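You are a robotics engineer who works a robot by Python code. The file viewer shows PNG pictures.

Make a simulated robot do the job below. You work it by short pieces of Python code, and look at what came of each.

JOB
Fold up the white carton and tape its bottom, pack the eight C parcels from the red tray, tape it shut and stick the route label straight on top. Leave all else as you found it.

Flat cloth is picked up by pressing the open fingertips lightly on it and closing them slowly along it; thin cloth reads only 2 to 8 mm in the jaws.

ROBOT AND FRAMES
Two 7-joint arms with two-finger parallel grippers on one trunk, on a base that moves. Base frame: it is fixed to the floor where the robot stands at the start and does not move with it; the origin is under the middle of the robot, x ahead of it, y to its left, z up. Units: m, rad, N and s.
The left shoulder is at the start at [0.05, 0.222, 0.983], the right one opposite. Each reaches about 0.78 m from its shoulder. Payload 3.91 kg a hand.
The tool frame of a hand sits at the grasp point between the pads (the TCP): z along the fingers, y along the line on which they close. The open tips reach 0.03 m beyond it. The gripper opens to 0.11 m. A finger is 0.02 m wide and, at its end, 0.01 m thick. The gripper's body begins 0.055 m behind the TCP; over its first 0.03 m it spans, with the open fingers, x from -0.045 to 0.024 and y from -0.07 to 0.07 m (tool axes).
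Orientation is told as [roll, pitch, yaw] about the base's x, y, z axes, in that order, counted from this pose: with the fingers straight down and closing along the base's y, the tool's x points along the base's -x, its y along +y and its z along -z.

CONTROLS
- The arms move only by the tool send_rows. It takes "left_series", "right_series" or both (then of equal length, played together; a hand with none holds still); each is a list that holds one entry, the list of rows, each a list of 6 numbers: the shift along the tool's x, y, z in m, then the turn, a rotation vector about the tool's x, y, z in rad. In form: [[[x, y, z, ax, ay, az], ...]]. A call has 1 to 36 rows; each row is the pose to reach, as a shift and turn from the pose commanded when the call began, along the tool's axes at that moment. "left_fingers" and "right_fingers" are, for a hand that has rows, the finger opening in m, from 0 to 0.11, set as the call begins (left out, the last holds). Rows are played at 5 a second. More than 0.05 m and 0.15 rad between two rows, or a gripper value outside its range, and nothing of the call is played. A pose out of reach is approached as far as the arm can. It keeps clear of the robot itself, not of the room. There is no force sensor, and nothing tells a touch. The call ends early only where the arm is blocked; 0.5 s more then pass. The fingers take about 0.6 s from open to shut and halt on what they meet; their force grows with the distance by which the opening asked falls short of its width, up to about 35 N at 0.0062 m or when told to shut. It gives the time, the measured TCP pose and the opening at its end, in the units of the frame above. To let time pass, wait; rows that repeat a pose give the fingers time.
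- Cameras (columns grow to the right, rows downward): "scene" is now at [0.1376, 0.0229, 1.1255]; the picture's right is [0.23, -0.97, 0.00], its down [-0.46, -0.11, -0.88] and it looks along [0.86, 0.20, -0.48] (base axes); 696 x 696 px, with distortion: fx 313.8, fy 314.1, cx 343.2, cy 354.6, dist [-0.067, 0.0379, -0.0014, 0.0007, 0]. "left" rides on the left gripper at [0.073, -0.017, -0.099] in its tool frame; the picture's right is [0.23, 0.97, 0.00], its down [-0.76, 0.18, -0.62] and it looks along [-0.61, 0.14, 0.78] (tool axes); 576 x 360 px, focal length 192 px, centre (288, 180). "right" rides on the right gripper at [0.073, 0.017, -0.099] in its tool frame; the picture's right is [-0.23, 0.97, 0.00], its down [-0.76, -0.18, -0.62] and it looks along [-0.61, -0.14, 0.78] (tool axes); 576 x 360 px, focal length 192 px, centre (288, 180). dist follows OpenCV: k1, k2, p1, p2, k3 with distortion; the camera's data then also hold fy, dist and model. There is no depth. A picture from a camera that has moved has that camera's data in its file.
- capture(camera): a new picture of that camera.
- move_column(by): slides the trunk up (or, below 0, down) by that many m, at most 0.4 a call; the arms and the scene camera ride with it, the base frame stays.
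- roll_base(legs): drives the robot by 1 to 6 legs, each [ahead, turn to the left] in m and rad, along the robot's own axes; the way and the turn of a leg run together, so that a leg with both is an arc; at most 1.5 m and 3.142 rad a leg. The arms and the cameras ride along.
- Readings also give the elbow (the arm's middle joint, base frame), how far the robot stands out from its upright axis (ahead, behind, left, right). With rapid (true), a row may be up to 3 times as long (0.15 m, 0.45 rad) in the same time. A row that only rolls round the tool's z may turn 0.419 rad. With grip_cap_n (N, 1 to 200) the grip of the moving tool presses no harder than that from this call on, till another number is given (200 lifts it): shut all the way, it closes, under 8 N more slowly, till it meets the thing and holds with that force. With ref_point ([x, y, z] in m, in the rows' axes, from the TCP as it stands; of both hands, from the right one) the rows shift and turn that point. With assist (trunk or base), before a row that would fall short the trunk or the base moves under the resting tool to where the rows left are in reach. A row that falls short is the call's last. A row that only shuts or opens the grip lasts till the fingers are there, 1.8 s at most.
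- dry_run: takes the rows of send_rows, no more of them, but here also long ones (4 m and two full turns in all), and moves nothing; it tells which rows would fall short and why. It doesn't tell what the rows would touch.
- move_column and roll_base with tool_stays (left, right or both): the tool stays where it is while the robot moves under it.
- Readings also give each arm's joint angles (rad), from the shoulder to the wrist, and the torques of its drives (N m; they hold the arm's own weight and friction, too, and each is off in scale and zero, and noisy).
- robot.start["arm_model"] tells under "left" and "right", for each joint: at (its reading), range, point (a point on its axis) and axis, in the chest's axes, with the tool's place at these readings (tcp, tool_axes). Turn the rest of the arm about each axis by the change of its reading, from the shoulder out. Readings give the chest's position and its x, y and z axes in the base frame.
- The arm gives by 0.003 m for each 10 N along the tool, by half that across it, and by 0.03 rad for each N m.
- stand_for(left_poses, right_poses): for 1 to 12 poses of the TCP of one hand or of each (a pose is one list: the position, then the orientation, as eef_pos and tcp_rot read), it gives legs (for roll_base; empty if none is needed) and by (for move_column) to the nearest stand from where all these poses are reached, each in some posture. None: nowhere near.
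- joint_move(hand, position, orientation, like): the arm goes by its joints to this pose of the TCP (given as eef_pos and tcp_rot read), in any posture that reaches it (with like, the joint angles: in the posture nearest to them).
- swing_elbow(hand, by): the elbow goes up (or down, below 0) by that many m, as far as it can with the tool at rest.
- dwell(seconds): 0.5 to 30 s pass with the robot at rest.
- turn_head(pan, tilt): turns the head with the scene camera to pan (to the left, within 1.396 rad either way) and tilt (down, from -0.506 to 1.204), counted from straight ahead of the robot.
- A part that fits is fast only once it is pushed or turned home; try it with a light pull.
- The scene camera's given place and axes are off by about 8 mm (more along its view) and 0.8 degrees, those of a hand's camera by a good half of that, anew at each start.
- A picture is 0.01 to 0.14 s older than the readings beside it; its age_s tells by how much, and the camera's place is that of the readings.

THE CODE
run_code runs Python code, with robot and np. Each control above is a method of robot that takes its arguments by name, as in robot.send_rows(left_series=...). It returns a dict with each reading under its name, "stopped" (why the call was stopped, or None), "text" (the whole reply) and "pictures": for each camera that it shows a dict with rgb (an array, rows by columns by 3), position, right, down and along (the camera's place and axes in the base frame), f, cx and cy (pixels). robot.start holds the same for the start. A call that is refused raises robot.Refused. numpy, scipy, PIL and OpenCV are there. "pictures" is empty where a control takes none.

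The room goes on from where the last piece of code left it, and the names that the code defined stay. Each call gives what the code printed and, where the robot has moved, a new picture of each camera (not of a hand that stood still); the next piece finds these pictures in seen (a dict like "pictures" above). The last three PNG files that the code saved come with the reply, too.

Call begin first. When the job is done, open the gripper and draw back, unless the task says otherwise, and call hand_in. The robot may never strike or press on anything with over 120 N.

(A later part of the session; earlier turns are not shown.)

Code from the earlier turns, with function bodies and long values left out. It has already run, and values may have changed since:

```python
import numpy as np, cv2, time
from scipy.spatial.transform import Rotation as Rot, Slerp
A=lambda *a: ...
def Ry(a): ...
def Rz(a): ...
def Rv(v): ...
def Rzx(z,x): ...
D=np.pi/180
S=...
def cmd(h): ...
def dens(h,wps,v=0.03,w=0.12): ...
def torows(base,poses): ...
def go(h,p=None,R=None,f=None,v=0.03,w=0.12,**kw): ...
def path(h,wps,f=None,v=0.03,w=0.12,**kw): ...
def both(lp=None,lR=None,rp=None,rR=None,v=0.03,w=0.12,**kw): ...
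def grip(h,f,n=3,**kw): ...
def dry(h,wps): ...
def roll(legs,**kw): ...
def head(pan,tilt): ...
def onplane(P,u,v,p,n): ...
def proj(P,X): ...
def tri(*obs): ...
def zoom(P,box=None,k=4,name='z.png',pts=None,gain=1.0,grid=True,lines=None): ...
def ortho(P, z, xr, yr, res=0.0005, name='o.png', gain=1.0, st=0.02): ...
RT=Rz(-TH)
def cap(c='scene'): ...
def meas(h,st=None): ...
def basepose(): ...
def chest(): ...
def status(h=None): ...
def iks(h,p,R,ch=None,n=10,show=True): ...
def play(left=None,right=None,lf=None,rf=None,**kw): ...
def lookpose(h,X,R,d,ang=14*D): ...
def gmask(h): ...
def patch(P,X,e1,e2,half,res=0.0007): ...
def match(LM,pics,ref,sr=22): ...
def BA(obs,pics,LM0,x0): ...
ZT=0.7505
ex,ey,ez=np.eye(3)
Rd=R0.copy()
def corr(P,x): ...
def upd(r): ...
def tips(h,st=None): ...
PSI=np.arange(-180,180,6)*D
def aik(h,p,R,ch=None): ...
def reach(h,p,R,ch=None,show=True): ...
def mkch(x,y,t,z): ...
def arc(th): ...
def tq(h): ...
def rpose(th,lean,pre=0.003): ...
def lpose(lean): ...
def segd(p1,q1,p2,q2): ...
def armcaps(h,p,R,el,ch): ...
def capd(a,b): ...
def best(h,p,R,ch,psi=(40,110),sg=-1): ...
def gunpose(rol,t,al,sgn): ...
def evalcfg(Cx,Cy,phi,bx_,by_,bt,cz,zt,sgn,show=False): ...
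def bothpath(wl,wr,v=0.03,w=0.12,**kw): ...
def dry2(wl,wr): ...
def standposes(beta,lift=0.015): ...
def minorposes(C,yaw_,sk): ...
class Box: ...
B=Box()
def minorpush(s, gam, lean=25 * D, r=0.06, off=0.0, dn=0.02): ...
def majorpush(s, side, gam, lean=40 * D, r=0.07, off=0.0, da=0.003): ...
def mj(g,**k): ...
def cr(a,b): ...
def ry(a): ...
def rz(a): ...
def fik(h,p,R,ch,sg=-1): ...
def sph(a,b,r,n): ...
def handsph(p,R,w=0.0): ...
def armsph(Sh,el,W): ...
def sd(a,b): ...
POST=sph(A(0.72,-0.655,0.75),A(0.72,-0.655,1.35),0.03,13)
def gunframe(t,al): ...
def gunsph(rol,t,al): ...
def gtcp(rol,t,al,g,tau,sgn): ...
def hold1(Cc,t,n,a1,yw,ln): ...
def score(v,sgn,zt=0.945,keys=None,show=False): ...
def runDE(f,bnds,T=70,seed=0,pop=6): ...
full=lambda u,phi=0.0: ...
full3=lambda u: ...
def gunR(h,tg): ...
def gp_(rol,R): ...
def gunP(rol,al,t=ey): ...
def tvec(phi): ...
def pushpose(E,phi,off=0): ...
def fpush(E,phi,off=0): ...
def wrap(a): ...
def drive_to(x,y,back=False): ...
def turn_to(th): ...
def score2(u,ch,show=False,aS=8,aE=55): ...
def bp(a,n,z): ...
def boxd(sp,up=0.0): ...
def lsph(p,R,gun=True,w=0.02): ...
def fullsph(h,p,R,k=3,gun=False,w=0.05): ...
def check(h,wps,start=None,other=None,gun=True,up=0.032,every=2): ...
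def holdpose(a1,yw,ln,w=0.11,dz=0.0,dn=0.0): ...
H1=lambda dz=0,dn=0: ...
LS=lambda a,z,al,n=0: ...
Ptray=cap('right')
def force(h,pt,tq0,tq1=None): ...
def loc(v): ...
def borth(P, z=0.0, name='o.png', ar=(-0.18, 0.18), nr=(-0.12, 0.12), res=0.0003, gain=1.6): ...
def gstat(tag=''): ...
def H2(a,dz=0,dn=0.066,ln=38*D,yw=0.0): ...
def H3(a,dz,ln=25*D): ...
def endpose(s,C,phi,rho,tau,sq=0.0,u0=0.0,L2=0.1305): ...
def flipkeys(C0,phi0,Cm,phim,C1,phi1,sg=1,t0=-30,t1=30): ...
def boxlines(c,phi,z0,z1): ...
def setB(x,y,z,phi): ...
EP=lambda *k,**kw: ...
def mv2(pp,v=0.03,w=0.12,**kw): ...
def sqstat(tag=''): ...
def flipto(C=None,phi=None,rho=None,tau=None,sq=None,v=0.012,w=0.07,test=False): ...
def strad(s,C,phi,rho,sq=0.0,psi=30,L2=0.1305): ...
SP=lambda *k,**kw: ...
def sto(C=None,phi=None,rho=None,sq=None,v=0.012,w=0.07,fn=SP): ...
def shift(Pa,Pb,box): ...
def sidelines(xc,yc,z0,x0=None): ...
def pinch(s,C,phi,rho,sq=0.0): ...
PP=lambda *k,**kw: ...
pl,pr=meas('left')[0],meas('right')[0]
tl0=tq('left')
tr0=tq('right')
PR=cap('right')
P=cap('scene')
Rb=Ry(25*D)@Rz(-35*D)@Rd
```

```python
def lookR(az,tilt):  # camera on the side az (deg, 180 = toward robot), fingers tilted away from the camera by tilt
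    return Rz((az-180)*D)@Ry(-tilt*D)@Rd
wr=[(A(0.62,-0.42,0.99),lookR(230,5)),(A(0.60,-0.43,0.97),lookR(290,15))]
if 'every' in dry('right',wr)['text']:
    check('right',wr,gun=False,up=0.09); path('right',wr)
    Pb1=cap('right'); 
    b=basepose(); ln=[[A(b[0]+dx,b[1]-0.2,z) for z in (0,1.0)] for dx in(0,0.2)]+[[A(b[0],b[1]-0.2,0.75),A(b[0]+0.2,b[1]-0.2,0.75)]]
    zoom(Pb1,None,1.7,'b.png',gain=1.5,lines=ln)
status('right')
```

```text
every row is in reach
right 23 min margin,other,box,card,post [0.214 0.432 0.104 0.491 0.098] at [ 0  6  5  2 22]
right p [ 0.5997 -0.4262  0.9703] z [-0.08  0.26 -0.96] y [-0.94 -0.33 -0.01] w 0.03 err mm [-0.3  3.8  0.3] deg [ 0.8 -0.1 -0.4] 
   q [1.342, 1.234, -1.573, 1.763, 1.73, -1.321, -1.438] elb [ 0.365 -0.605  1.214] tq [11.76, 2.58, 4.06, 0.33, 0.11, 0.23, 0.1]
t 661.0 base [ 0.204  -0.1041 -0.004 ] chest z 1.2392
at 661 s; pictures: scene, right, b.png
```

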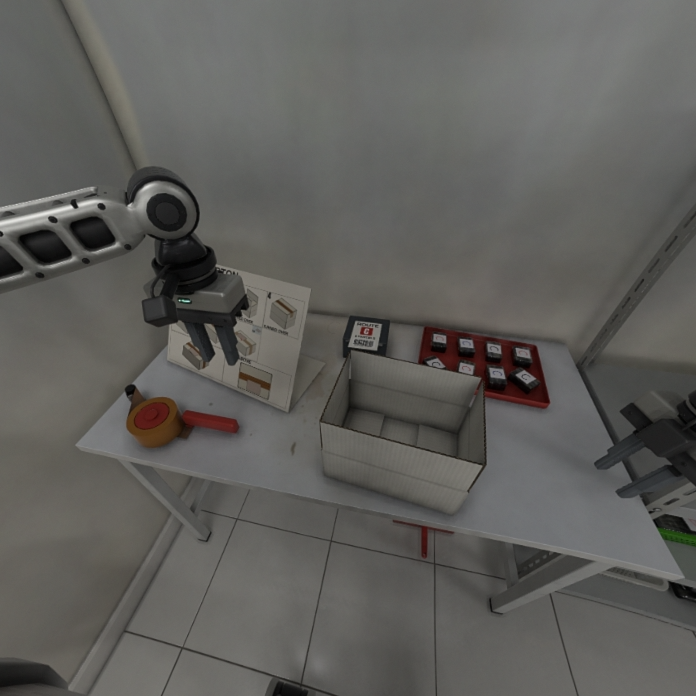

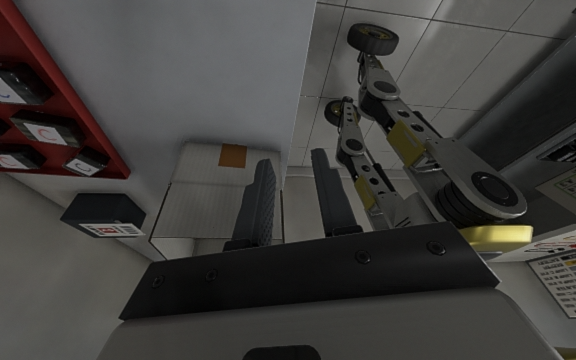

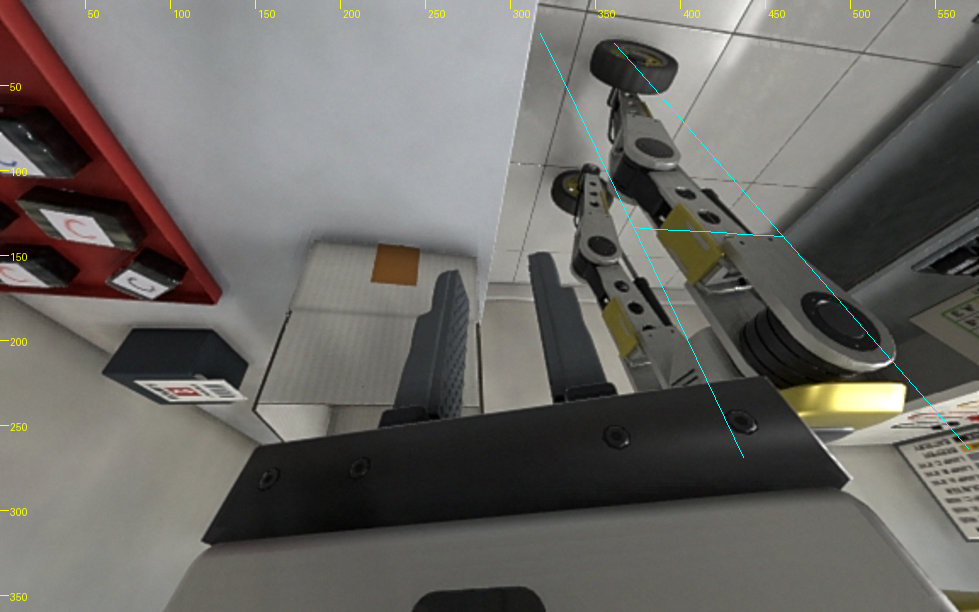

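```python
b=basepose()
for nm,(u,v) in dict(knee=(381,87),kneefront=(360,98),yel=(404,166),yel2=(388,133),hip=(493,188),hipfront=(437,212),cover=(500,226),wheel=(373,33)).items():
    print(nm,[np.round(onplane(Pb1,u,v,A(0,b[1]-l,0),ey)-A(b[0],b[1],0),3) for l in(0.13,0.19)])
for nm,(u,v) in dict(kneeL=(353,144),yelL=(366,211)).items():
    print(nm,[np.round(onplane(Pb1,u,v,A(0,b[1]+l,0),ey)-A(b[0],b[1],0),3) for l in(0.08,0.12)])
PARC=[(1.070,-0.220,0),(1.063,-0.295,3),(1.057,-0.371,-3),(1.052,-0.450,-5),(0.959,-0.209,36),(0.960,-0.287,-9),(0.955,-0.364,1),(0.957,-0.432,40)]
def pickR(yaw,beta): return Rz(yaw*D)@Ry(-beta*D)@Rd
for st in[(0.3175,-0.335,0.86,1.2),(0.3175,-0.335,0.86,1.12),(0.33,-0.25,0.7,1.12),(0.33,-0.25,0.7,1.06),(0.36,-0.15,0.3,1.06)]:
    ch=mkch(*st); o=[]
    for x,y,yw in PARC:
        for be in(0,5,10,15,20,25,30,35,40,45):
            q,m,el,Sh=fik('right',A(x,y,0.792),pickR(yw,be),ch)
            if m.max()>0.1: break
        o.append(be)
    print(st,o)
```

```text
knee [array([ 0.017, -0.13 ,  0.406]), array([ 0.096, -0.19 ,  0.534])]
kneefront [array([ 0.119, -0.13 ,  0.49 ]), array([ 0.178, -0.19 ,  0.601])]
yel [array([ 0.095, -0.13 ,  0.771]), array([ 0.158, -0.19 ,  0.825])]
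yel2 [array([ 0.089, -0.13 ,  0.655]), array([ 0.154, -0.19 ,  0.733])]
hip [array([-0.098, -0.13 ,  0.827]), array([ 0.004, -0.19 ,  0.87 ])]
hipfront [array([ 0.077, -0.13 ,  0.887]), array([ 0.145, -0.19 ,  0.918])]
cover [array([-0.042, -0.13 ,  0.917]), array([ 0.05 , -0.19 ,  0.942])]
wheel [array([-0.157, -0.13 , -0.195]), array([-0.043, -0.19 ,  0.054])]
kneeL [array([0.051, 0.08 , 0.468]), array([0.022, 0.12 , 0.423])]
yelL [array([0.091, 0.08 , 0.776]), array([0.065, 0.12 , 0.755])]
(0.3175, -0.335, 0.86, 1.2) [25, 10, 5, 0, 0, 0, 0, 0]
(0.3175, -0.335, 0.86, 1.12) [15, 5, 0, 0, 0, 0, 0, 0]
(0.33, -0.25, 0.7, 1.12) [10, 0, 0, 0, 0, 0, 0, 0]
(0.33, -0.25, 0.7, 1.06) [5, 0, 0, 0, 0, 0, 0, 0]
(0.36, -0.15, 0.3, 1.06) [15, 10, 5, 5, 0, 0, 0, 0]
at 661 s; pictures: none, as the robot has not moved
```

```python
import itertools
def boxpts(xs,ys,zs): return np.array(list(itertools.product(xs,ys,zs)),float)
_c=np.arange(0,360,20)*D
def cyl(r,zs): return np.array([[r*np.cos(a),r*np.sin(a),z] for a in _c for z in zs])
def handpts(h='right',w=0.05):
    cy=0.017 if h=='right' else -0.017
    return np.vstack([boxpts((-.045,.024),(-.07,.07),(-.055,-.085,-.10)),cyl(0.047,(-.11,-.13,-.15)),cyl(0.053,(-.16,-.18,-.2,-.22)),
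      boxpts((0.06,0.105),(cy-.022,cy+.022),(-.09,-.135)),boxpts((-.01,.01),(-w/2-.01,w/2+.01),(0.03,)),boxpts((-.01,.01),(-w/2-.018,w/2+.018),(0.0,-0.05))])
def inclear(p,R,h='right',w=0.05,top=0.9445):
    X=p+handpts(h,w)@R.T; d=X-B.c; k=X[:,2]<top+0.005
    if not k.any(): return 1,1,1,1
    a=d[k]@B.t; n=d[k]@B.n
    return np.round([0.1275-a.max(),0.1275+a.min(),0.089-n.max(),0.089+n.min()],4)
ZF=ZT+0.0065
def placepose(a,n,be,lam,dz=0.0,pc=A(0,0,0.025),half=A(0.0325,0.02,0.015),Rp=np.eye(3)):
    sg=np.sign(n); R=Rzx(-ez,-sg*B.n)@Ry(-be*D)
    R=Rv(np.cross(ez,-np.sign(a)*B.t)*lam*D)@R
    cs=pc+(boxpts((-1,1),(-1,1),(-1,1))*half)@Rp.T; W=cs@R.T; c=R@pc
    p=bp(a,n,0)-c; p[2]=ZF-W[:,2].min()+dz
    return p,R
ch=mkch(0.3175,-0.335,0.86,1.18)
for a,lam in((0.086,21),(0.029,0),(-0.029,0),(-0.086,21)):
    for n,be in((0.040,6),(-0.040,6)):
        p,R=placepose(a,n,be,lam); q,m,el,Sh=fik('right',p,R,ch); p2=p+A(0,0,0.2); q2,m2,el2,_=fik('right',p2,R,ch)
        print(a,n,np.round(p,3),inclear(p,R),'m',np.round(m,2),'q7 %.1f'%q[3,6],'top',np.round(m2,2),'post',np.round([sd(armsph(Sh,e,p-0.19*R[:,2]),POST) for e in el[2:]],2))
```

```text
0.086 0.04 [ 0.735 -0.054  0.804] [0.0038 0.0985 0.0126 0.0079] m [0.54 0.63 0.74 0.85 0.8  0.57] q7 2.1 top [-0.01  0.13  0.3   0.49  0.62  0.62] post [0.15 0.16 0.17 0.18]
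0.086 -0.04 [ 0.66  -0.047  0.804] [0.0038 0.0985 0.0079 0.0126] m [0.53 0.65 0.79 0.79 0.79 0.54] q7 -1.1 top [-0.    0.17  0.37  0.56  0.56  0.56] post [0.16 0.17 0.17 0.19]
0.029 0.04 [ 0.73  -0.102  0.8  ] [0.0285 0.0865 0.0126 0.0079] m [0.17 0.26 0.38 0.53 0.69 0.59] q7 2.0 top [-0.36 -0.21 -0.03  0.16  0.37  0.58] post [0.17 0.17 0.17 0.18]
0.029 -0.04 [ 0.656 -0.094  0.8  ] [0.0285 0.0865 0.0079 0.0126] m [0.16 0.29 0.44 0.61 0.79 0.56] q7 -1.1 top [-0.33 -0.15  0.06  0.27  0.48  0.64] post [0.17 0.17 0.18 0.19]
-0.029 0.04 [ 0.724 -0.16   0.8  ] [0.0865 0.0285 0.0126 0.0079] m [0.12 0.22 0.35 0.5  0.68 0.56] q7 2.0 top [-0.45 -0.28 -0.08  0.14  0.37  0.47] post [0.13 0.13 0.15 0.16]
-0.029 -0.04 [ 0.65  -0.152  0.8  ] [0.0865 0.0285 0.0079 0.0126] m [0.12 0.25 0.41 0.6  0.63 0.52] q7 -1.0 top [-0.41 -0.19  0.03  0.26  0.41  0.41] post [0.13 0.14 0.16 0.17]
-0.086 0.04 [ 0.72  -0.207  0.804] [0.0985 0.0038 0.0126 0.0079] m [-0.2  -0.11  0.03  0.19  0.38  0.57] q7 2.0 top [-0.77 -0.58 -0.37 -0.15  0.07  0.29] post [0.14 0.15 0.16 0.17]
-0.086 -0.04 [ 0.645 -0.2    0.804] [0.0985 0.0038 0.0079 0.0126] m [-0.21 -0.07  0.11  0.3   0.5   0.53] q7 -1.0 top [-0.67 -0.45 -0.22  0.    0.22  0.43] post [0.15 0.16 0.17 0.18]
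at 661 s; pictures: none, as the robot has not moved
```

```python
path('right',[(A(0.62,-0.40,1.04),lookR(230,5)),(A(0.70,-0.27,1.08),lookR(190,15))])
go('left',A(0.55,0.13,1.10),lookR(180,15)@np.eye(3))
status()
drive_to(0.262,-0.385,back=True)
turn_to(0.78)
status()
```

```text
left p [0.5515 0.1309 1.0997] z [ 0.26 -0.01 -0.97] y [ 0.01  1.   -0.01] w 0.0298 err mm [ 1.5  0.9 -0.3] deg [-0.8  0.2 -0.3] 
   q [1.531, 1.218, -1.339, 2.379, 1.47, -1.599, 1.147] elb [0.373 0.387 1.241] tq [6.86, 0.22, 5.37, -0.24, -0.09, 0.19, 0.01]
right p [ 0.7019 -0.269   1.0783] z [ 0.26  0.05 -0.97] y [-0.17  0.99  0.01] w 0.03 err mm [ 1.9  1.  -1.7] deg [ 0.6 -0.1 -0.4] 
   q [1.59, 0.735, -1.525, 1.752, 1.403, -1.442, 0.857] elb [ 0.484 -0.515  1.244] tq [17.07, -0.09, 4.19, -0.26, -0.22, 0.29, 0.04]
t 666.4 base [ 0.204 -0.104 -0.004] chest z 1.2402
at [ 0.2585 -0.3831  1.774 ]
at [ 0.2572 -0.3856  0.786 ]
left p [0.335  0.0322 1.1   ] z [ 0.19  0.17 -0.97] y [-0.71  0.71 -0.01] w 0.0298 err mm [0. 0. 0.] deg [0. 0. 0.] 
   q [1.527, 1.218, -1.335, 2.377, 1.468, -1.597, 1.143] elb [0.028 0.088 1.243] tq [7.14, 0.03, 5.29, -0.63, -0.07, 0.13, 0.07]
right p [ 0.7261 -0.143   1.0794] z [ 0.14  0.22 -0.96] y [-0.82  0.57  0.01] w 0.03 err mm [0. 0. 0.] deg [0. 0. 0.] 
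   q [1.588, 0.735, -1.522, 1.751, 1.403, -1.443, 0.853] elb [ 0.745 -0.468  1.245] tq [17.27, -0.53, 4.18, -0.19, -0.27, 0.27, 0.11]
t 676.5 base [ 0.2572 -0.3856  0.786 ] chest z 1.2405
at 677 s; pictures: scene, right, left
```

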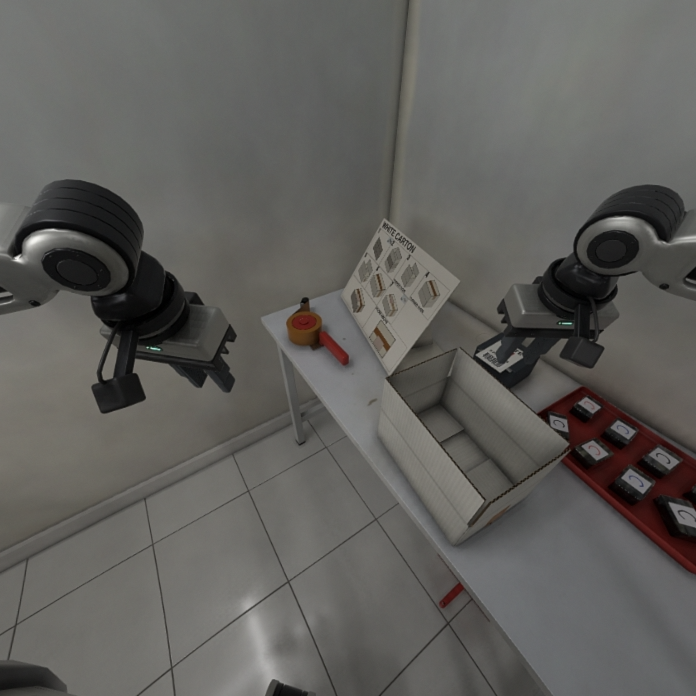

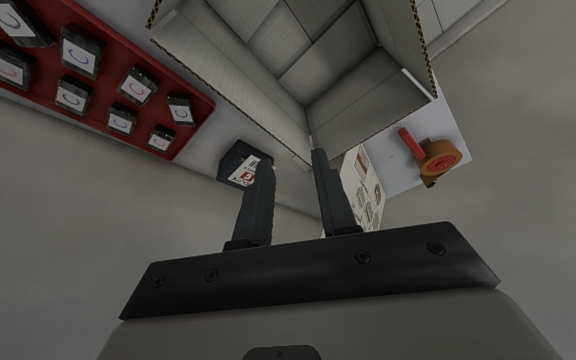

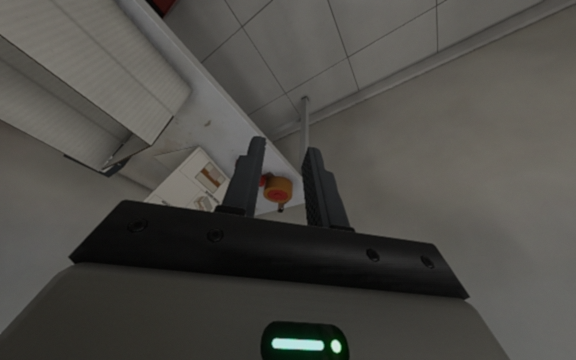

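```python
roll([[0.078,0]]); turn_to(0.84); head(-0.55,0.8)
print(basepose())
R=pickR(0,-5); p=lookpose('right',A(1.0,-0.33,0.78),R,0.27,ang=22*D); print(p)
wr=[(A(0.86,-0.22,1.06),pickR(20,10)),(p,R)]
check('right',wr,gun=False,up=0.09)
if 'every' in dry('right',wr)['text']: path('right',wr,f=0.11)
T1=cap('right'); P=cap('scene'); status('right')
ortho(T1,0.785,(0.87,1.14),(-0.52,-0.14),res=0.0004,name='o.png',gain=1.5)
zoom(P,None,1.4,'z.png',gain=1.3,lines=boxlines(B.c,B.phi,ZT,0.9445))
```

```text
at [ 0.3125 -0.3346  0.836 ]
[ 0.3124 -0.3344  0.836 ]
[ 0.9854 -0.3239  0.9323]
right 14 min margin,other,box,card,post [0.49  0.3   0.091 0.182 0.052] at [ 6  0  4  0 10]
every row is in reach
right p [ 0.9828 -0.3228  0.9334] z [-0.09  0.   -1.  ] y [0. 1. 0.] w 0.1095 err mm [-2.6  1.1  1.1] deg [ 0.1 -0.1 -0.1] 
   q [1.292, 1.134, -1.578, 1.124, 1.642, -1.346, 0.812] elb [ 0.797 -0.513  1.203] tq [13.65, 3.56, 3.59, 0.02, 0.11, 0.14, 0.09]
t 683.8 base [ 0.3124 -0.3345  0.836 ] chest z 1.2437
at 684 s; pictures: scene, right, left, o.png, z.png
```

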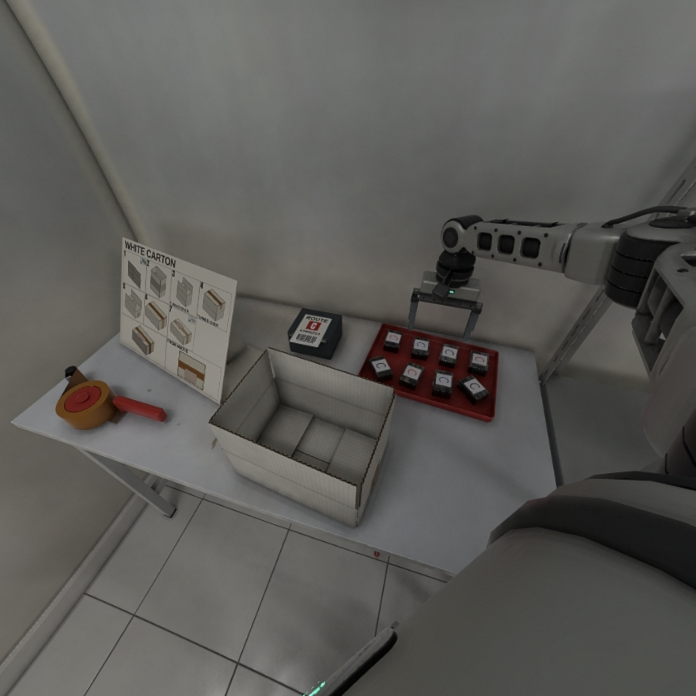

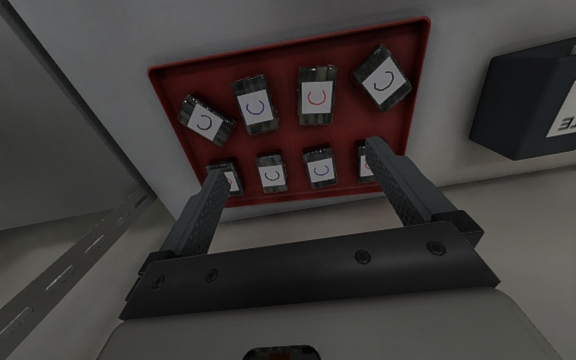

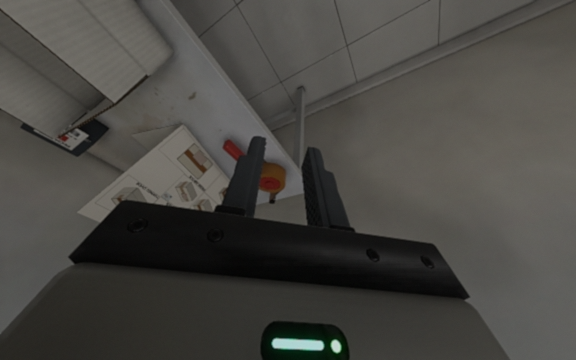

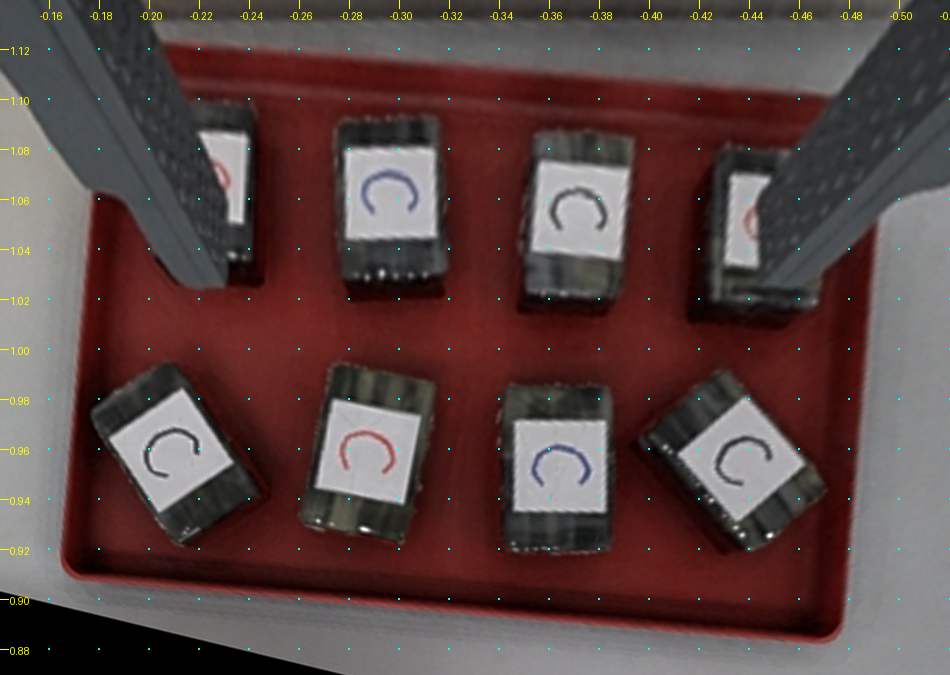

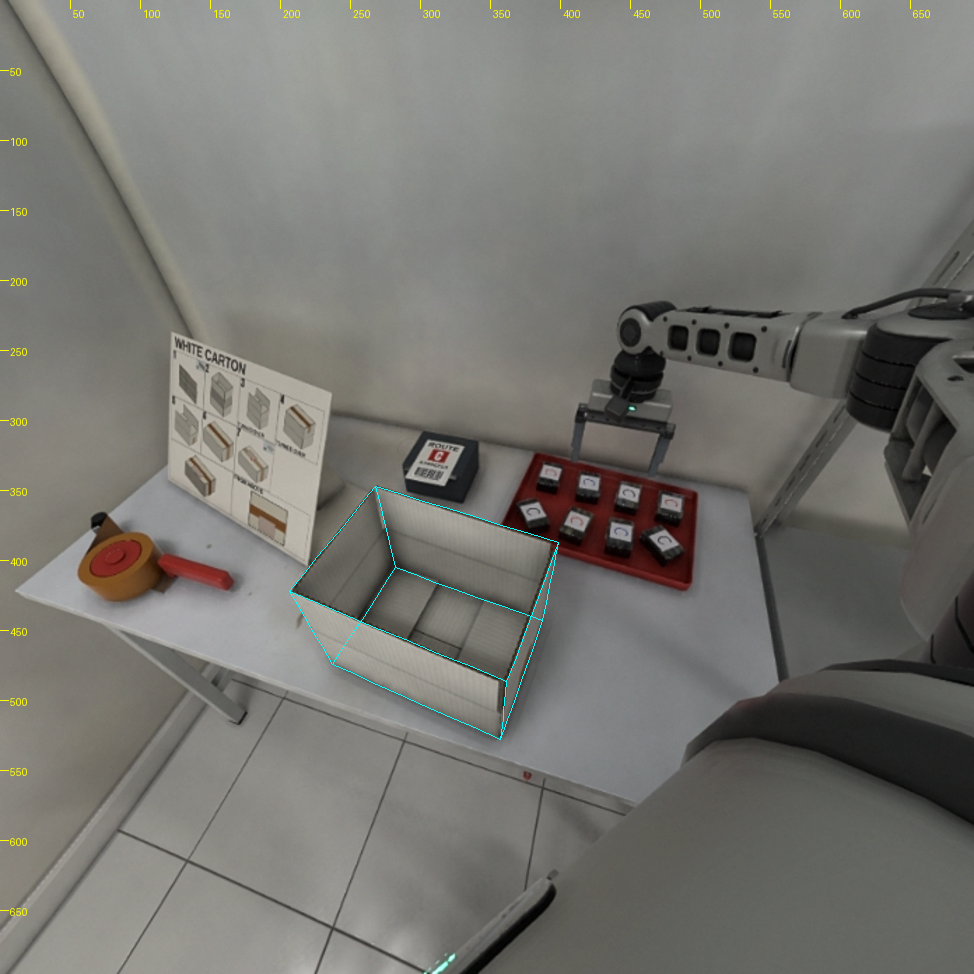

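```python
def orth(P,z,xr,yr,res=0.0004):
    xs=np.arange(xr[1],xr[0],-res); ys=np.arange(yr[1],yr[0],-res); Y,X=np.meshgrid(ys,xs)
    uv=proj(P,np.c_[X.ravel(),Y.ravel(),np.full(X.size,z)]).reshape(*X.shape,2).astype('float32')
    return cv2.remap(P['rgb'],uv[...,0],uv[...,1],cv2.INTER_CUBIC),xs,ys
def label(P,x,y,z=0.785,r=0.034):
    im,xs,ys=orth(P,z,(x-r,x+r),(y-r,y+r)); g=im.min(2).astype(float); hi=np.percentile(g,92); lo=np.percentile(g,20)
    m=(g>(hi+lo)/2).astype('uint8'); m=cv2.morphologyEx(m,cv2.MORPH_OPEN,np.ones((5,5),'uint8'))
    cs,_=cv2.findContours(m,cv2.RETR_EXTERNAL,cv2.CHAIN_APPROX_NONE); c=max(cs,key=cv2.contourArea); c=cv2.convexHull(c)
    (u,v),(w,h),an=cv2.minAreaRect(c); M=cv2.moments(c); u,v=M['m10']/M['m00'],M['m01']/M['m00']
    an=(-an+45)%90-45
    return A(xs[0]-v*0.0004,ys[0]-u*0.0004,z),an,(round(w*0.4,1),round(h*0.4,1))
go('right',A(1.0,-0.28,0.95),pickR(0,0),f=0.02); T2=cap('right'); go('right',A(0.94,-0.30,0.90),pickR(0,8),f=0.11); T3=cap('right')
for i,(x,y,yw) in enumerate(PARC):
    obs=[]; print(i,end=' ')
    for Q in(Ptray,T1,T2,T3,P):
        try:
            c,an,sz=label(Q,x,y); good=min(sz)>34 and max(sz)<42.5
            if good: obs.append((Q,*proj(Q,c)[0])); print(np.round(c[:2],4),round(an),sz,end=' | ')
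        except Exception as e: pass
    print('\n    ',tri(*obs) if len(obs)>1 else None)
ch=chest()
for x,y,yw in PARC:
    p=A(x,y,0.795); R=pickR(yw,8); r=aik('right',p,R,ch)
    if r is None: print('far'); continue
    q,m,el=r; Sh=ch[0]+ch[1]@A(0.05,-0.2222,0); o=[]
    for ps in(0,30,60,90,120,150):
        k=np.argmin(np.abs(PSI-ps*D)); mm=np.where(q[:,k,5]<0,m[:,k],-9).max(); o.append('%d: m%.2f d%.2f'%(ps,mm,sd(armsph(Sh,el[k],p-0.19*R[:,2]),POST)))
    print(x,y,o)
```

```text
0 [ 1.0708 -0.22  ] -3 (37.6, 37.3) | [ 1.0703 -0.2188] -3 (36.8, 36.8) | [ 1.0693 -0.2205] -3 (37.1, 37.0) | [ 1.0692 -0.2196] -3 (37.5, 38.2) | 
     (array([ 1.0719, -0.2193,  0.7825]), [0.4, 1.0, 0.5, 0.1])
1 [ 1.0654 -0.2959] 2 (37.7, 37.7) | [ 1.0629 -0.2961] 0 (36.8, 37.2) | [ 1.0636 -0.2947] 1 (37.0, 36.7) | [ 1.062  -0.2959] 1 (37.5, 36.9) | [ 1.0619 -0.2963] 1 (38.7, 37.4) | 
     (array([ 1.0666, -0.2961,  0.7804]), [1.0, 0.8, 0.9, 0.2, 0.5])
2 [ 1.0591 -0.3721] -5 (37.6, 38.4) | [ 1.0562 -0.3717] -6 (37.2, 37.5) | [ 1.0569 -0.3703] -6 (37.1, 37.6) | [ 1.055  -0.3714] -5 (37.4, 38.2) | [ 1.0548 -0.3721] -5 (37.5, 40.8) | 
     (array([ 1.0603, -0.3733,  0.7796]), [1.3, 0.9, 0.8, 0.5, 0.2])
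3 [ 1.0549 -0.4489] -5 (38.0, 38.2) | [ 1.0518 -0.4481] -5 (37.9, 38.2) | [ 1.0507 -0.4497] -4 (38.2, 39.5) | 
     (array([ 1.0554, -0.4511,  0.7807]), [1.5, 1.4, 0.1])
4 [ 0.9616 -0.2079] 34 (37.8, 37.7) | [ 0.96   -0.2082] 34 (36.9, 36.5) | [ 0.9607 -0.2069] 34 (36.6, 36.6) | [ 0.9595 -0.2084] 34 (36.7, 36.2) | [ 0.9577 -0.2077] 34 (38.1, 37.9) | 
     (array([ 0.9614, -0.207 ,  0.7814]), [1.1, 0.7, 0.8, 0.1, 0.5])
5 [ 0.9613 -0.2874] -11 (37.8, 37.9) | [ 0.9595 -0.2871] -11 (36.6, 36.5) | [ 0.9602 -0.2859] -11 (36.6, 36.7) | [ 0.9588 -0.287 ] -11 (36.5, 36.6) | [ 0.9569 -0.2875] -11 (37.5, 38.6) | 
     (array([ 0.9612, -0.2871,  0.7805]), [1.3, 0.8, 0.8, 0.1, 0.6])
6 [ 0.9562 -0.3647] -1 (38.1, 38.3) | [ 0.9539 -0.3641] 0 (37.2, 36.8) | [ 0.9544 -0.3633] 0 (37.2, 37.2) | [ 0.9547 -0.3641] 0 (36.8, 37.2) | [ 0.9544 -0.3645] 0 (38.0, 38.0) | 
     (array([ 0.955 , -0.3644,  0.7843]), [1.5, 0.9, 0.9, 0.1, 0.3])
7 [ 0.9564 -0.4363] 41 (37.1, 37.9) | [ 0.9571 -0.4353] 41 (37.0, 37.5) | [ 0.9566 -0.436 ] 41 (37.0, 37.4) | [ 0.9552 -0.437 ] 41 (38.7, 37.8) | 
     (array([ 0.9573, -0.4374,  0.7827]), [0.5, 0.5, 0.5, 0.2])
far
far
1.057 -0.371 ['0: m0.05 d0.15', '30: m0.05 d0.15', '60: m0.05 d0.14', '90: m0.05 d0.14', '120: m0.05 d0.14', '150: m0.05 d0.15']
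1.052 -0.45 ['0: m0.30 d0.13', '30: m0.30 d0.10', '60: m0.30 d0.08', '90: m0.30 d0.08', '120: m0.30 d0.09', '150: m0.26 d0.11']
0.959 -0.209 ['0: m0.62 d0.20', '30: m0.67 d0.16', '60: m0.70 d0.14', '90: m0.70 d0.14', '120: m0.56 d0.15', '150: m-0.05 d0.18']
0.96 -0.287 ['0: m0.53 d0.19', '30: m0.57 d0.13', '60: m0.71 d0.09', '90: m0.89 d0.09', '120: m0.58 d0.11', '150: m-0.08 d0.15']
0.955 -0.364 ['0: m0.49 d0.16', '30: m0.54 d0.08', '60: m0.71 d0.03', '90: m0.96 d0.02', '120: m0.70 d0.06', '150: m-0.13 d0.11']
0.957 -0.432 ['0: m0.46 d0.14', '30: m0.55 d0.06', '60: m0.74 d-0.00', '90: m1.01 d-0.03', '120: m1.04 d0.00', '150: m-0.13 d0.07']
at 687 s; pictures: scene, right
```

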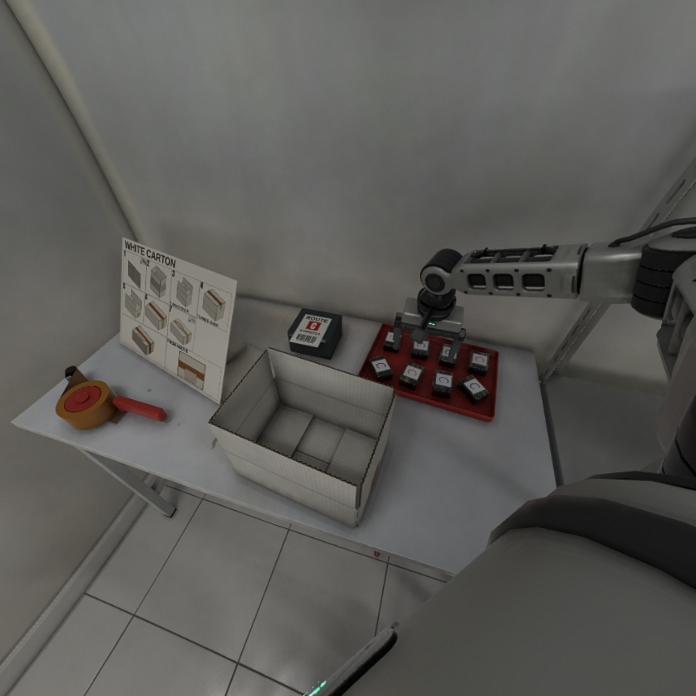

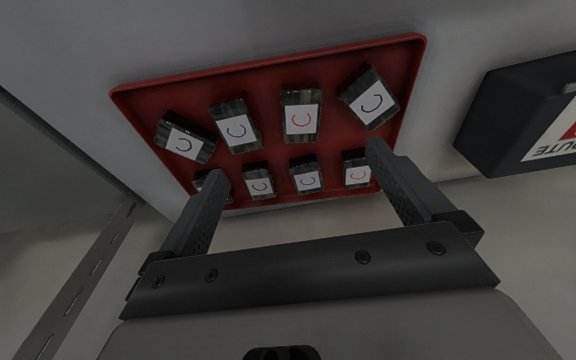

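```python
PARC=[(1.0715,-0.2198,-3),(1.065,-0.2958,1),(1.059,-0.3725,-5.5),(1.0545,-0.4505,-5),(0.9608,-0.2075,34),(0.9603,-0.287,-11),(0.955,-0.3642,0),(0.957,-0.437,41)]
ZP=0.781; HALF=A(0.033,0.021,0.014)
def pickpose(i,be,flip,dz=0.0,depth=0.017):
    x,y,yw=PARC[i]; R=pickR(yw+(180 if flip else 0),be); tip=A(x,y,ZP-depth+dz)
    p=tip-0.03*R[:,2]+0.004*(R[:,2]-R[2,2]*ez)/abs(R[2,2])
    return p,R
def inhand(i,be,flip):
    p,R=pickpose(i,be,flip); x,y,yw=PARC[i]; return R.T@(A(x,y,ZP-0.014)-p),R.T@pickR(yw+(180 if flip else 0),0)
def evalp(p,R,ch):
    q,m,el,Sh=fik('right',p,R,ch); return np.round(m[2:],2),round(q[3,6],1),round(min(sd(armsph(Sh,e,p-0.19*R[:,2]),POST) for e in el),3)
b=basepose()
for cz in(1.24,1.14):
    ch=mkch(*b,cz); print('chest',cz)
    for i,be,flip in[(0,20,0),(0,25,0),(1,10,0),(1,18,0),(2,12,0),(3,6,0),(4,3,1),(5,8,1),(6,12,1),(6,18,1),(7,15,1),(7,22,1)]:
        print(i,be,flip,evalp(*pickpose(i,be,flip),ch),evalp(*pickpose(i,be,flip,0.08),ch))
```

```text
chest 1.24
0 20 0 (array([-0.35, -0.35, -0.35, -0.35]), np.float64(0.9), np.float64(0.171)) (array([0.25, 0.25, 0.25, 0.25]), np.float64(0.9), np.float64(0.159))
0 25 0 (array([-0.15, -0.15, -0.15, -0.15]), np.float64(1.0), np.float64(0.172)) (array([0.4, 0.4, 0.4, 0.4]), np.float64(1.0), np.float64(0.149))
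1 10 0 (array([-0.25, -0.25, -0.25, -0.25]), np.float64(0.5), np.float64(0.144)) (array([0.31, 0.31, 0.31, 0.31]), np.float64(0.6), np.float64(0.124))
1 18 0 (array([0.18, 0.18, 0.18, 0.18]), np.float64(0.7), np.float64(0.137)) (array([0.56, 0.56, 0.56, 0.56]), np.float64(0.8), np.float64(0.099))
2 12 0 (array([0.23, 0.23, 0.23, 0.23]), np.float64(0.6), np.float64(0.103)) (array([0.59, 0.59, 0.59, 0.59]), np.float64(0.8), np.float64(0.062))
3 6 0 (array([0.07, 0.07, 0.07, 0.07]), np.float64(0.3), np.float64(0.083)) (array([0.49, 0.49, 0.49, 0.49]), np.float64(0.5), np.float64(0.032))
4 3 1 (array([-0.04, -0.01,  0.  ,  0.  ]), np.float64(-3.0), np.float64(0.177)) (array([0.13, 0.18, 0.21, 0.21]), np.float64(-2.8), np.float64(0.146))
5 8 1 (array([0.33, 0.33, 0.33, 0.33]), np.float64(-2.3), np.float64(0.123)) (array([0.42, 0.53, 0.65, 0.65]), np.float64(-2.2), np.float64(0.093))
6 12 1 (array([0.35, 0.39, 0.39, 0.39]), np.float64(-2.6), np.float64(0.084)) (array([0.32, 0.45, 0.55, 0.54]), np.float64(-2.5), np.float64(0.049))
6 18 1 (array([0.05, 0.05, 0.05, 0.05]), np.float64(-2.8), np.float64(0.119)) (array([0.28, 0.38, 0.44, 0.43]), np.float64(-2.6), np.float64(0.075))
7 15 1 (array([0.12, 0.06, 0.02, 0.01]), np.float64(2.9), np.float64(0.059)) (array([ 0.02, -0.05, -0.1 , -0.11]), np.float64(3.1), np.float64(0.024))
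7 22 1 (array([0.12, 0.12, 0.12, 0.12]), np.float64(2.8), np.float64(0.109)) (array([ 0.07,  0.01, -0.03, -0.04]), np.float64(3.0), np.float64(0.058))
chest 1.14
0 20 0 (array([0.34, 0.34, 0.34, 0.34]), np.float64(0.9), np.float64(0.153)) (array([0.54, 0.54, 0.54, 0.54]), np.float64(1.0), np.float64(0.136))
0 25 0 (array([0.47, 0.47, 0.47, 0.47]), np.float64(1.0), np.float64(0.142)) (array([0.61, 0.66, 0.66, 0.66]), np.float64(1.1), np.float64(0.126))
1 10 0 (array([0.38, 0.38, 0.38, 0.38]), np.float64(0.7), np.float64(0.117)) (array([0.48, 0.56, 0.56, 0.56]), np.float64(0.7), np.float64(0.099))
1 18 0 (array([0.62, 0.62, 0.62, 0.62]), np.float64(0.8), np.float64(0.093)) (array([0.54, 0.65, 0.77, 0.7 ]), np.float64(0.9), np.float64(0.079))
2 12 0 (array([0.63, 0.64, 0.64, 0.64]), np.float64(0.8), np.float64(0.056)) (array([0.45, 0.57, 0.71, 0.69]), np.float64(0.8), np.float64(0.042))
3 6 0 (array([0.55, 0.55, 0.55, 0.55]), np.float64(0.5), np.float64(0.025)) (array([0.4 , 0.52, 0.65, 0.7 ]), np.float64(0.6), np.float64(0.008))
4 3 1 (array([0.15, 0.21, 0.23, 0.23]), np.float64(-2.8), np.float64(0.141)) (array([0.22, 0.27, 0.3 , 0.29]), np.float64(-2.7), np.float64(0.129))
5 8 1 (array([0.37, 0.5 , 0.63, 0.7 ]), np.float64(-2.1), np.float64(0.088)) (array([0.21, 0.35, 0.5 , 0.65]), np.float64(-2.1), np.float64(0.076))
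6 12 1 (array([0.28, 0.41, 0.55, 0.57]), np.float64(-2.4), np.float64(0.045)) (array([0.12, 0.27, 0.42, 0.57]), np.float64(-2.4), np.float64(0.033))
6 18 1 (array([0.23, 0.34, 0.46, 0.46]), np.float64(-2.5), np.float64(0.069)) (array([0.07, 0.2 , 0.34, 0.47]), np.float64(-2.4), np.float64(0.053))
7 15 1 (array([-0.  , -0.07, -0.11, -0.12]), np.float64(3.1), np.float64(0.02)) (array([-0.06, -0.13, -0.12, -0.12]), np.float64(3.1), np.float64(0.007))
7 22 1 (array([ 0.05, -0.02, -0.05, -0.06]), np.float64(3.0), np.float64(0.053)) (array([-0.06, -0.08, -0.12, -0.12]), np.float64(3.1), np.float64(0.036))
at 687 s; pictures: none, as the robot has not moved
```

```python
for cz in(1.24,1.19):
    ch=mkch(*b,cz); print('chest',cz)
    for i,be,flip in[(0,22,0),(1,14,0),(2,10,0),(3,6,0),(3,2,0),(4,6,0),(5,6,0),(6,0,0),(6,-6,0),(6,-12,0),(7,-10,0),(7,-16,0),(7,-22,0)]:
        print(i,be,flip,evalp(*pickpose(i,be,flip),ch),evalp(*pickpose(i,be,flip,0.05),ch))
ch=mkch(*b,1.24)
for a,lam in((0.086,21),(0.031,0),(-0.024,0),(-0.079,16)):
    for n,be in((0.040,7),(-0.038,4)):
        p,R=placepose(a,n,be,lam); print(a,n,inclear(p,R),evalp(p,R,ch),evalp(p+A(0,0,0.2)-np.sign(a)*0.02*B.t,R,ch))
```

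```text
chest 1.24
0 22 0 (array([-0.27, -0.27, -0.27, -0.27]), np.float64(0.9), np.float64(0.171)) (array([0.15, 0.15, 0.15, 0.15]), np.float64(0.9), np.float64(0.167))
1 14 0 (array([-0.02, -0.02, -0.02, -0.02]), np.float64(0.6), np.float64(0.145)) (array([0.33, 0.33, 0.33, 0.33]), np.float64(0.7), np.float64(0.121))
2 10 0 (array([0.13, 0.13, 0.13, 0.13]), np.float64(0.5), np.float64(0.113)) (array([0.42, 0.42, 0.42, 0.42]), np.float64(0.7), np.float64(0.081))
3 6 0 (array([0.07, 0.07, 0.07, 0.07]), np.float64(0.3), np.float64(0.083)) (array([0.38, 0.38, 0.38, 0.38]), np.float64(0.5), np.float64(0.046))
3 2 0 (array([-0.19, -0.19, -0.19, -0.19]), np.float64(0.3), np.float64(0.083)) (array([0.2, 0.2, 0.2, 0.2]), np.float64(0.4), np.float64(0.072))
4 6 0 (array([0.49, 0.49, 0.49, 0.49]), np.float64(0.3), np.float64(0.14)) (array([0.64, 0.68, 0.68, 0.68]), np.float64(0.4), np.float64(0.122))
5 6 0 (array([0.69, 0.71, 0.71, 0.71]), np.float64(1.1), np.float64(0.085)) (array([0.55, 0.67, 0.81, 0.87]), np.float64(1.2), np.float64(0.069))
6 0 0 (array([0.62, 0.74, 0.76, 0.76]), np.float64(0.8), np.float64(0.034)) (array([0.5 , 0.63, 0.78, 0.91]), np.float64(0.8), np.float64(0.015))
6 -6 0 (array([0.57, 0.6 , 0.6 , 0.6 ]), np.float64(0.6), np.float64(0.055)) (array([0.44, 0.57, 0.71, 0.77]), np.float64(0.7), np.float64(0.034))
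6 -12 0 (array([0.39, 0.39, 0.39, 0.39]), np.float64(0.5), np.float64(0.084)) (array([0.39, 0.51, 0.6 , 0.6 ]), np.float64(0.6), np.float64(0.058))
7 -10 0 (array([0.5 , 0.58, 0.58, 0.58]), np.float64(-0.2), np.float64(0.033)) (array([0.36, 0.48, 0.61, 0.75]), np.float64(-0.1), np.float64(0.01))
7 -16 0 (array([0.4, 0.4, 0.4, 0.4]), np.float64(-0.2), np.float64(0.065)) (array([0.3 , 0.4 , 0.52, 0.61]), np.float64(-0.1), np.float64(0.038))
7 -22 0 (array([0.12, 0.12, 0.12, 0.12]), np.float64(-0.3), np.float64(0.109)) (array([0.26, 0.34, 0.43, 0.43]), np.float64(-0.2), np.float64(0.071))
chest 1.19
0 22 0 (array([0.15, 0.15, 0.15, 0.15]), np.float64(0.9), np.float64(0.167)) (array([0.4, 0.4, 0.4, 0.4]), np.float64(1.0), np.float64(0.149))
1 14 0 (array([0.33, 0.33, 0.33, 0.33]), np.float64(0.7), np.float64(0.121)) (array([0.51, 0.51, 0.51, 0.51]), np.float64(0.7), np.float64(0.104))
2 10 0 (array([0.42, 0.42, 0.42, 0.42]), np.float64(0.7), np.float64(0.081)) (array([0.59, 0.59, 0.59, 0.59]), np.float64(0.7), np.float64(0.063))
3 6 0 (array([0.38, 0.38, 0.38, 0.38]), np.float64(0.5), np.float64(0.046)) (array([0.55, 0.55, 0.55, 0.55]), np.float64(0.5), np.float64(0.025))
3 2 0 (array([0.2, 0.2, 0.2, 0.2]), np.float64(0.4), np.float64(0.072)) (array([0.41, 0.41, 0.41, 0.41]), np.float64(0.5), np.float64(0.045))
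4 6 0 (array([0.64, 0.68, 0.68, 0.68]), np.float64(0.4), np.float64(0.122)) (array([0.52, 0.65, 0.79, 0.77]), np.float64(0.5), np.float64(0.111))
5 6 0 (array([0.55, 0.67, 0.81, 0.87]), np.float64(1.2), np.float64(0.069)) (array([0.43, 0.57, 0.72, 0.8 ]), np.float64(1.2), np.float64(0.061))
6 0 0 (array([0.5 , 0.63, 0.78, 0.91]), np.float64(0.8), np.float64(0.015)) (array([0.38, 0.53, 0.69, 0.86]), np.float64(0.9), np.float64(0.007))
6 -6 0 (array([0.44, 0.57, 0.71, 0.77]), np.float64(0.7), np.float64(0.034)) (array([0.33, 0.47, 0.62, 0.78]), np.float64(0.8), np.float64(0.025))
6 -12 0 (array([0.39, 0.51, 0.6 , 0.6 ]), np.float64(0.6), np.float64(0.058)) (array([0.28, 0.41, 0.55, 0.68]), np.float64(0.7), np.float64(0.045))
7 -10 0 (array([0.36, 0.48, 0.61, 0.75]), np.float64(-0.1), np.float64(0.01)) (array([0.24, 0.38, 0.52, 0.67]), np.float64(-0.0), np.float64(-0.001))
7 -16 0 (array([0.3 , 0.4 , 0.52, 0.61]), np.float64(-0.1), np.float64(0.038)) (array([0.18, 0.3 , 0.43, 0.57]), np.float64(-0.1), np.float64(0.024))
7 -22 0 (array([0.26, 0.34, 0.43, 0.43]), np.float64(-0.2), np.float64(0.071)) (array([0.12, 0.22, 0.34, 0.46]), np.float64(-0.1), np.float64(0.053))
0.086 0.04 [0.0036 0.0986 0.0141 0.0053] (array([0.89, 0.95, 0.82, 0.57]), np.float64(2.0), np.float64(0.16)) (array([0.4 , 0.58, 0.59, 0.59]), np.float64(2.1), np.float64(0.148))
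0.086 -0.038 [0.0041 0.0984 0.0111 0.0117] (array([0.87, 0.92, 0.8 , 0.52]), np.float64(-1.1), np.float64(0.165)) (array([0.45, 0.52, 0.52, 0.52]), np.float64(-1.0), np.float64(0.157))
0.031 0.04 [0.0265 0.0885 0.0141 0.0053] (array([0.53, 0.66, 0.8 , 0.58]), np.float64(1.9), np.float64(0.175)) (array([0.06, 0.25, 0.45, 0.63]), np.float64(2.0), np.float64(0.158))
0.031 -0.038 [0.0265 0.0885 0.0111 0.0117] (array([0.57, 0.72, 0.81, 0.54]), np.float64(-1.2), np.float64(0.179)) (array([0.13, 0.34, 0.56, 0.61]), np.float64(-1.0), np.float64(0.167))
-0.024 0.04 [0.0815 0.0335 0.0141 0.0053] (array([0.5 , 0.63, 0.78, 0.56]), np.float64(1.9), np.float64(0.13)) (array([0.05, 0.24, 0.45, 0.61]), np.float64(2.0), np.float64(0.151))
-0.024 -0.038 [0.0815 0.0335 0.0111 0.0117] (array([0.55, 0.7 , 0.81, 0.51]), np.float64(-1.1), np.float64(0.134)) (array([0.12, 0.34, 0.55, 0.55]), np.float64(-1.0), np.float64(0.16))
-0.079 0.04 [0.1035 0.0023 0.0141 0.0053] (array([0.24, 0.38, 0.54, 0.56]), np.float64(1.9), np.float64(0.134)) (array([-0.2 ,  0.  ,  0.22,  0.43]), np.float64(2.0), np.float64(0.153))
-0.079 -0.038 [0.104  0.0027 0.0111 0.0117] (array([0.29, 0.46, 0.64, 0.51]), np.float64(-1.1), np.float64(0.138)) (array([-0.1 ,  0.12,  0.34,  0.56]), np.float64(-0.9), np.float64(0.162))
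at 687 s; pictures: none, as the robot has not moved
```

```python
def postd():
    el=RT@np.array(S.last['right_elbow']); return round(np.linalg.norm(el[:2]-A(0.70,-0.64))-0.06,3)
def pathok(h,wps,v=0.03,w=0.12):
    tr=dens(h,wps,v,w); ch=chest(); pm=1
    for p,R in tr[::2]+tr[-1:]:
        q,m,el,Sh=fik(h,p,R,ch); pm=min(pm,min(sd(armsph(Sh,e,p-0.19*R[:,2]),POST) for e in el[2:]))
    return round(pm,3)
def rpath(wps,f=None,v=0.03,w=0.12,minpost=0.03,**kw):
    pm=pathok('right',wps,v,w)
    if pm<minpost: raise RuntimeError('post %.3f'%pm)
    tr=dens('right',wps,v,w)
    if len(tr)<=36 and max(Rot.from_matrix(R@cmd('right')[1].T).magnitude() for p,R in tr)<2.9:
        t=robot.dry_run(right_series=[torows(S.cmd['right'],tr)])['text']
        if 'every' not in t: raise RuntimeError(t)
    return play(right=tr,rf=f,**kw)
def pick(i,be,up=0.045):
    p,R=pickpose(i,be,0); S.held=inhand(i,be,0)
    rpath([(p+A(0,0,up),R)],f=0.054)
    play(right=[cmd('right')]); Q=cap('right'); x,y,yw=PARC[i]
    c,an,sz=label(Q,x,y,z=ZP); print('label',np.round(c[:2]-A(x,y),4),round(an),sz,'post',postd())
    if min(sz)>34 and max(sz)<42 and np.linalg.norm(c[:2]-A(x,y))<0.008: p=p+0.6*np.r_[c[:2]-A(x,y),0]
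    rpath([(p,R)],v=0.012)
    grip('right',0,n=7,grip_cap_n=12); wd=S.last['right_width']; print('width',wd)
    if not 0.035<wd<0.047: raise RuntimeError('grip')
    rpath([(p+A(0,0,up),R)],v=0.015)
    return Q
Q=pick(2,11)
PR=cap('right'); P=cap('scene'); zoom(P,(340,260,560,440),4.5,'z.png',gain=1.3); status('right')
```

```text
label [0.0002 0.0019] -5 (36.7, 37.1) post 0.115
width 0.0437
right p [ 1.0539 -0.3707  0.8426] z [ 0.19 -0.01 -0.98] y [0.09 1.   0.  ] w 0.0437 err mm [-0.3  0.2  4.2] deg [ 0.2 -0.   0.3] 
   q [1.117, 1.025, -1.651, 0.801, 1.592, -0.925, 0.754] elb [ 0.793 -0.489  1.164] tq [14.45, 5.14, 2.55, -1.06, -0.05, 0.16, -0.01]
t 693.2 base [ 0.3124 -0.3345  0.836 ] chest z 1.2414
at 693 s; pictures: scene, right, z.png
```

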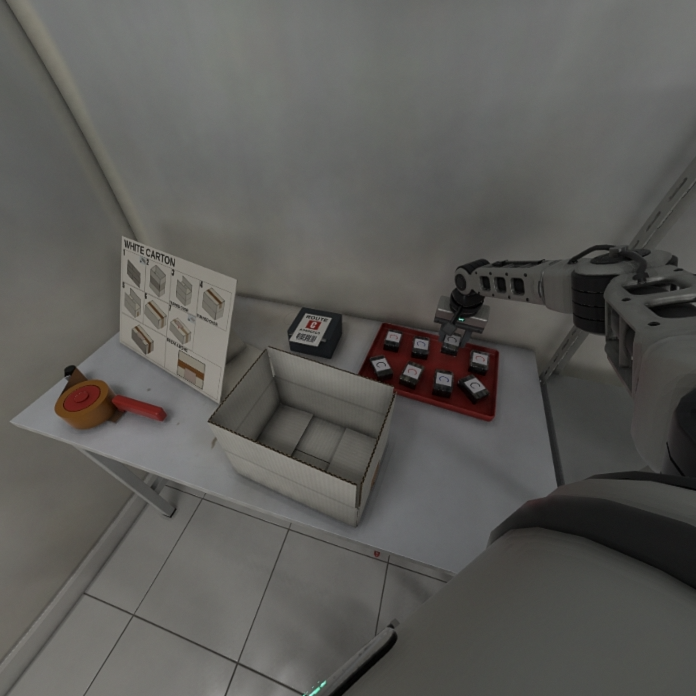

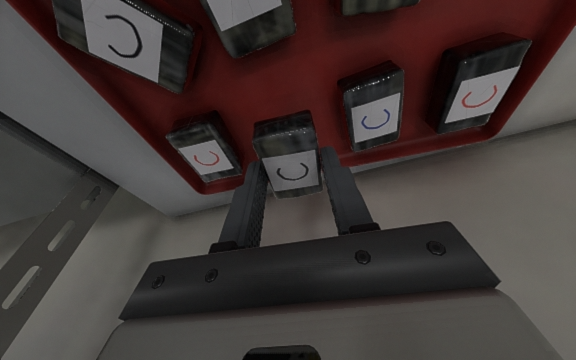

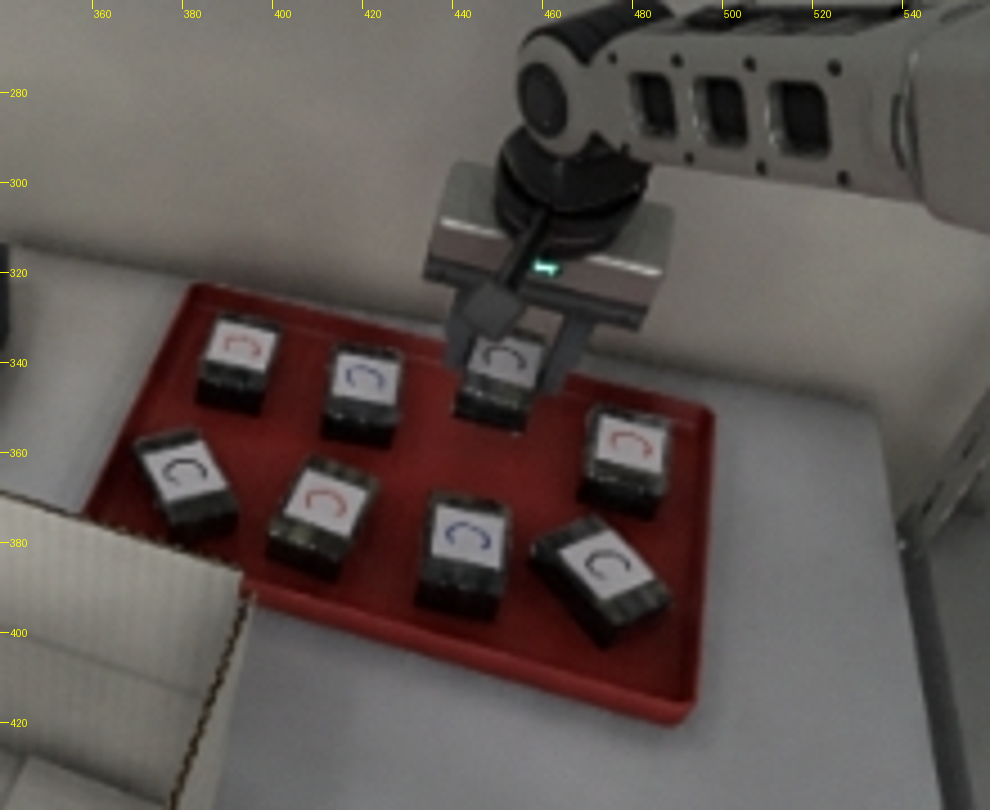

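```python
HALF=A(0.033,0.022,0.014)
def tobox(a,n,be,lam,a_in=None):
    pc,Rp=S.held; p,R=placepose(a,n,be,lam,pc=pc,half=HALF,Rp=Rp)
    a_in=a-np.sign(a)*0.018 if a_in is None else a_in
    pin=p+(a_in-a)*B.t; top=A(pin[0],pin[1],1.005); S.pl=(p,R,pin,top)
    print('clear in',inclear(pin,R),'end',inclear(p,R))
    yaw0=np.arctan2(-cmd('right')[1][1,0],-cmd('right')[1][0,0])/D
    if n>0: wps=[(A(0.97,-0.29,0.93),pickR(yaw0*0.5,5)),(A(0.88,-0.21,1.0),pickR(0,12)),(top,R)]
    else: wps=[(A(0.96,-0.28,0.93),pickR(yaw0*0.5+25,3)),(A(0.87,-0.20,1.0),pickR(85,0)),(A(0.76,-0.14,1.005),pickR(140,0)),(top,R)]
    rpath(wps,v=0.035,w=0.14)
def showbox(name='r.png'):
    Q=cap('right'); zoom(Q,None,1.7,name,lines=boxlines(B.c,B.phi,ZF,0.9445),gain=1.6); return Q
tobox(0.078,0.041,7,15)
PR=showbox(); P=cap('scene'); zoom(P,(180,230,440,540),3,'z.png',gain=1.3,lines=boxlines(B.c,B.phi,ZT,0.9445)); status('right')
```

```text
clear in [0.0202 0.0859 0.0131 0.0062] end [0.0022 0.1039 0.0131 0.0062]
right p [ 0.7314 -0.0748  1.0074] z [ 0.15  0.24 -0.96] y [0.09 0.96 0.26] w 0.0437 err mm [-1.6  3.2  2.4] deg [-0.1 -0.2  0.2] 
   q [1.44, 0.731, -1.581, 1.878, 1.206, -1.347, 2.133] elb [ 0.802 -0.39   1.211] tq [16.25, 0.84, 4.3, 0.58, -0.24, 0.41, -0.01]
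t 696.6 base [ 0.3124 -0.3345  0.836 ] chest z 1.2416
at 697 s; pictures: scene, right, r.png, z.png
```

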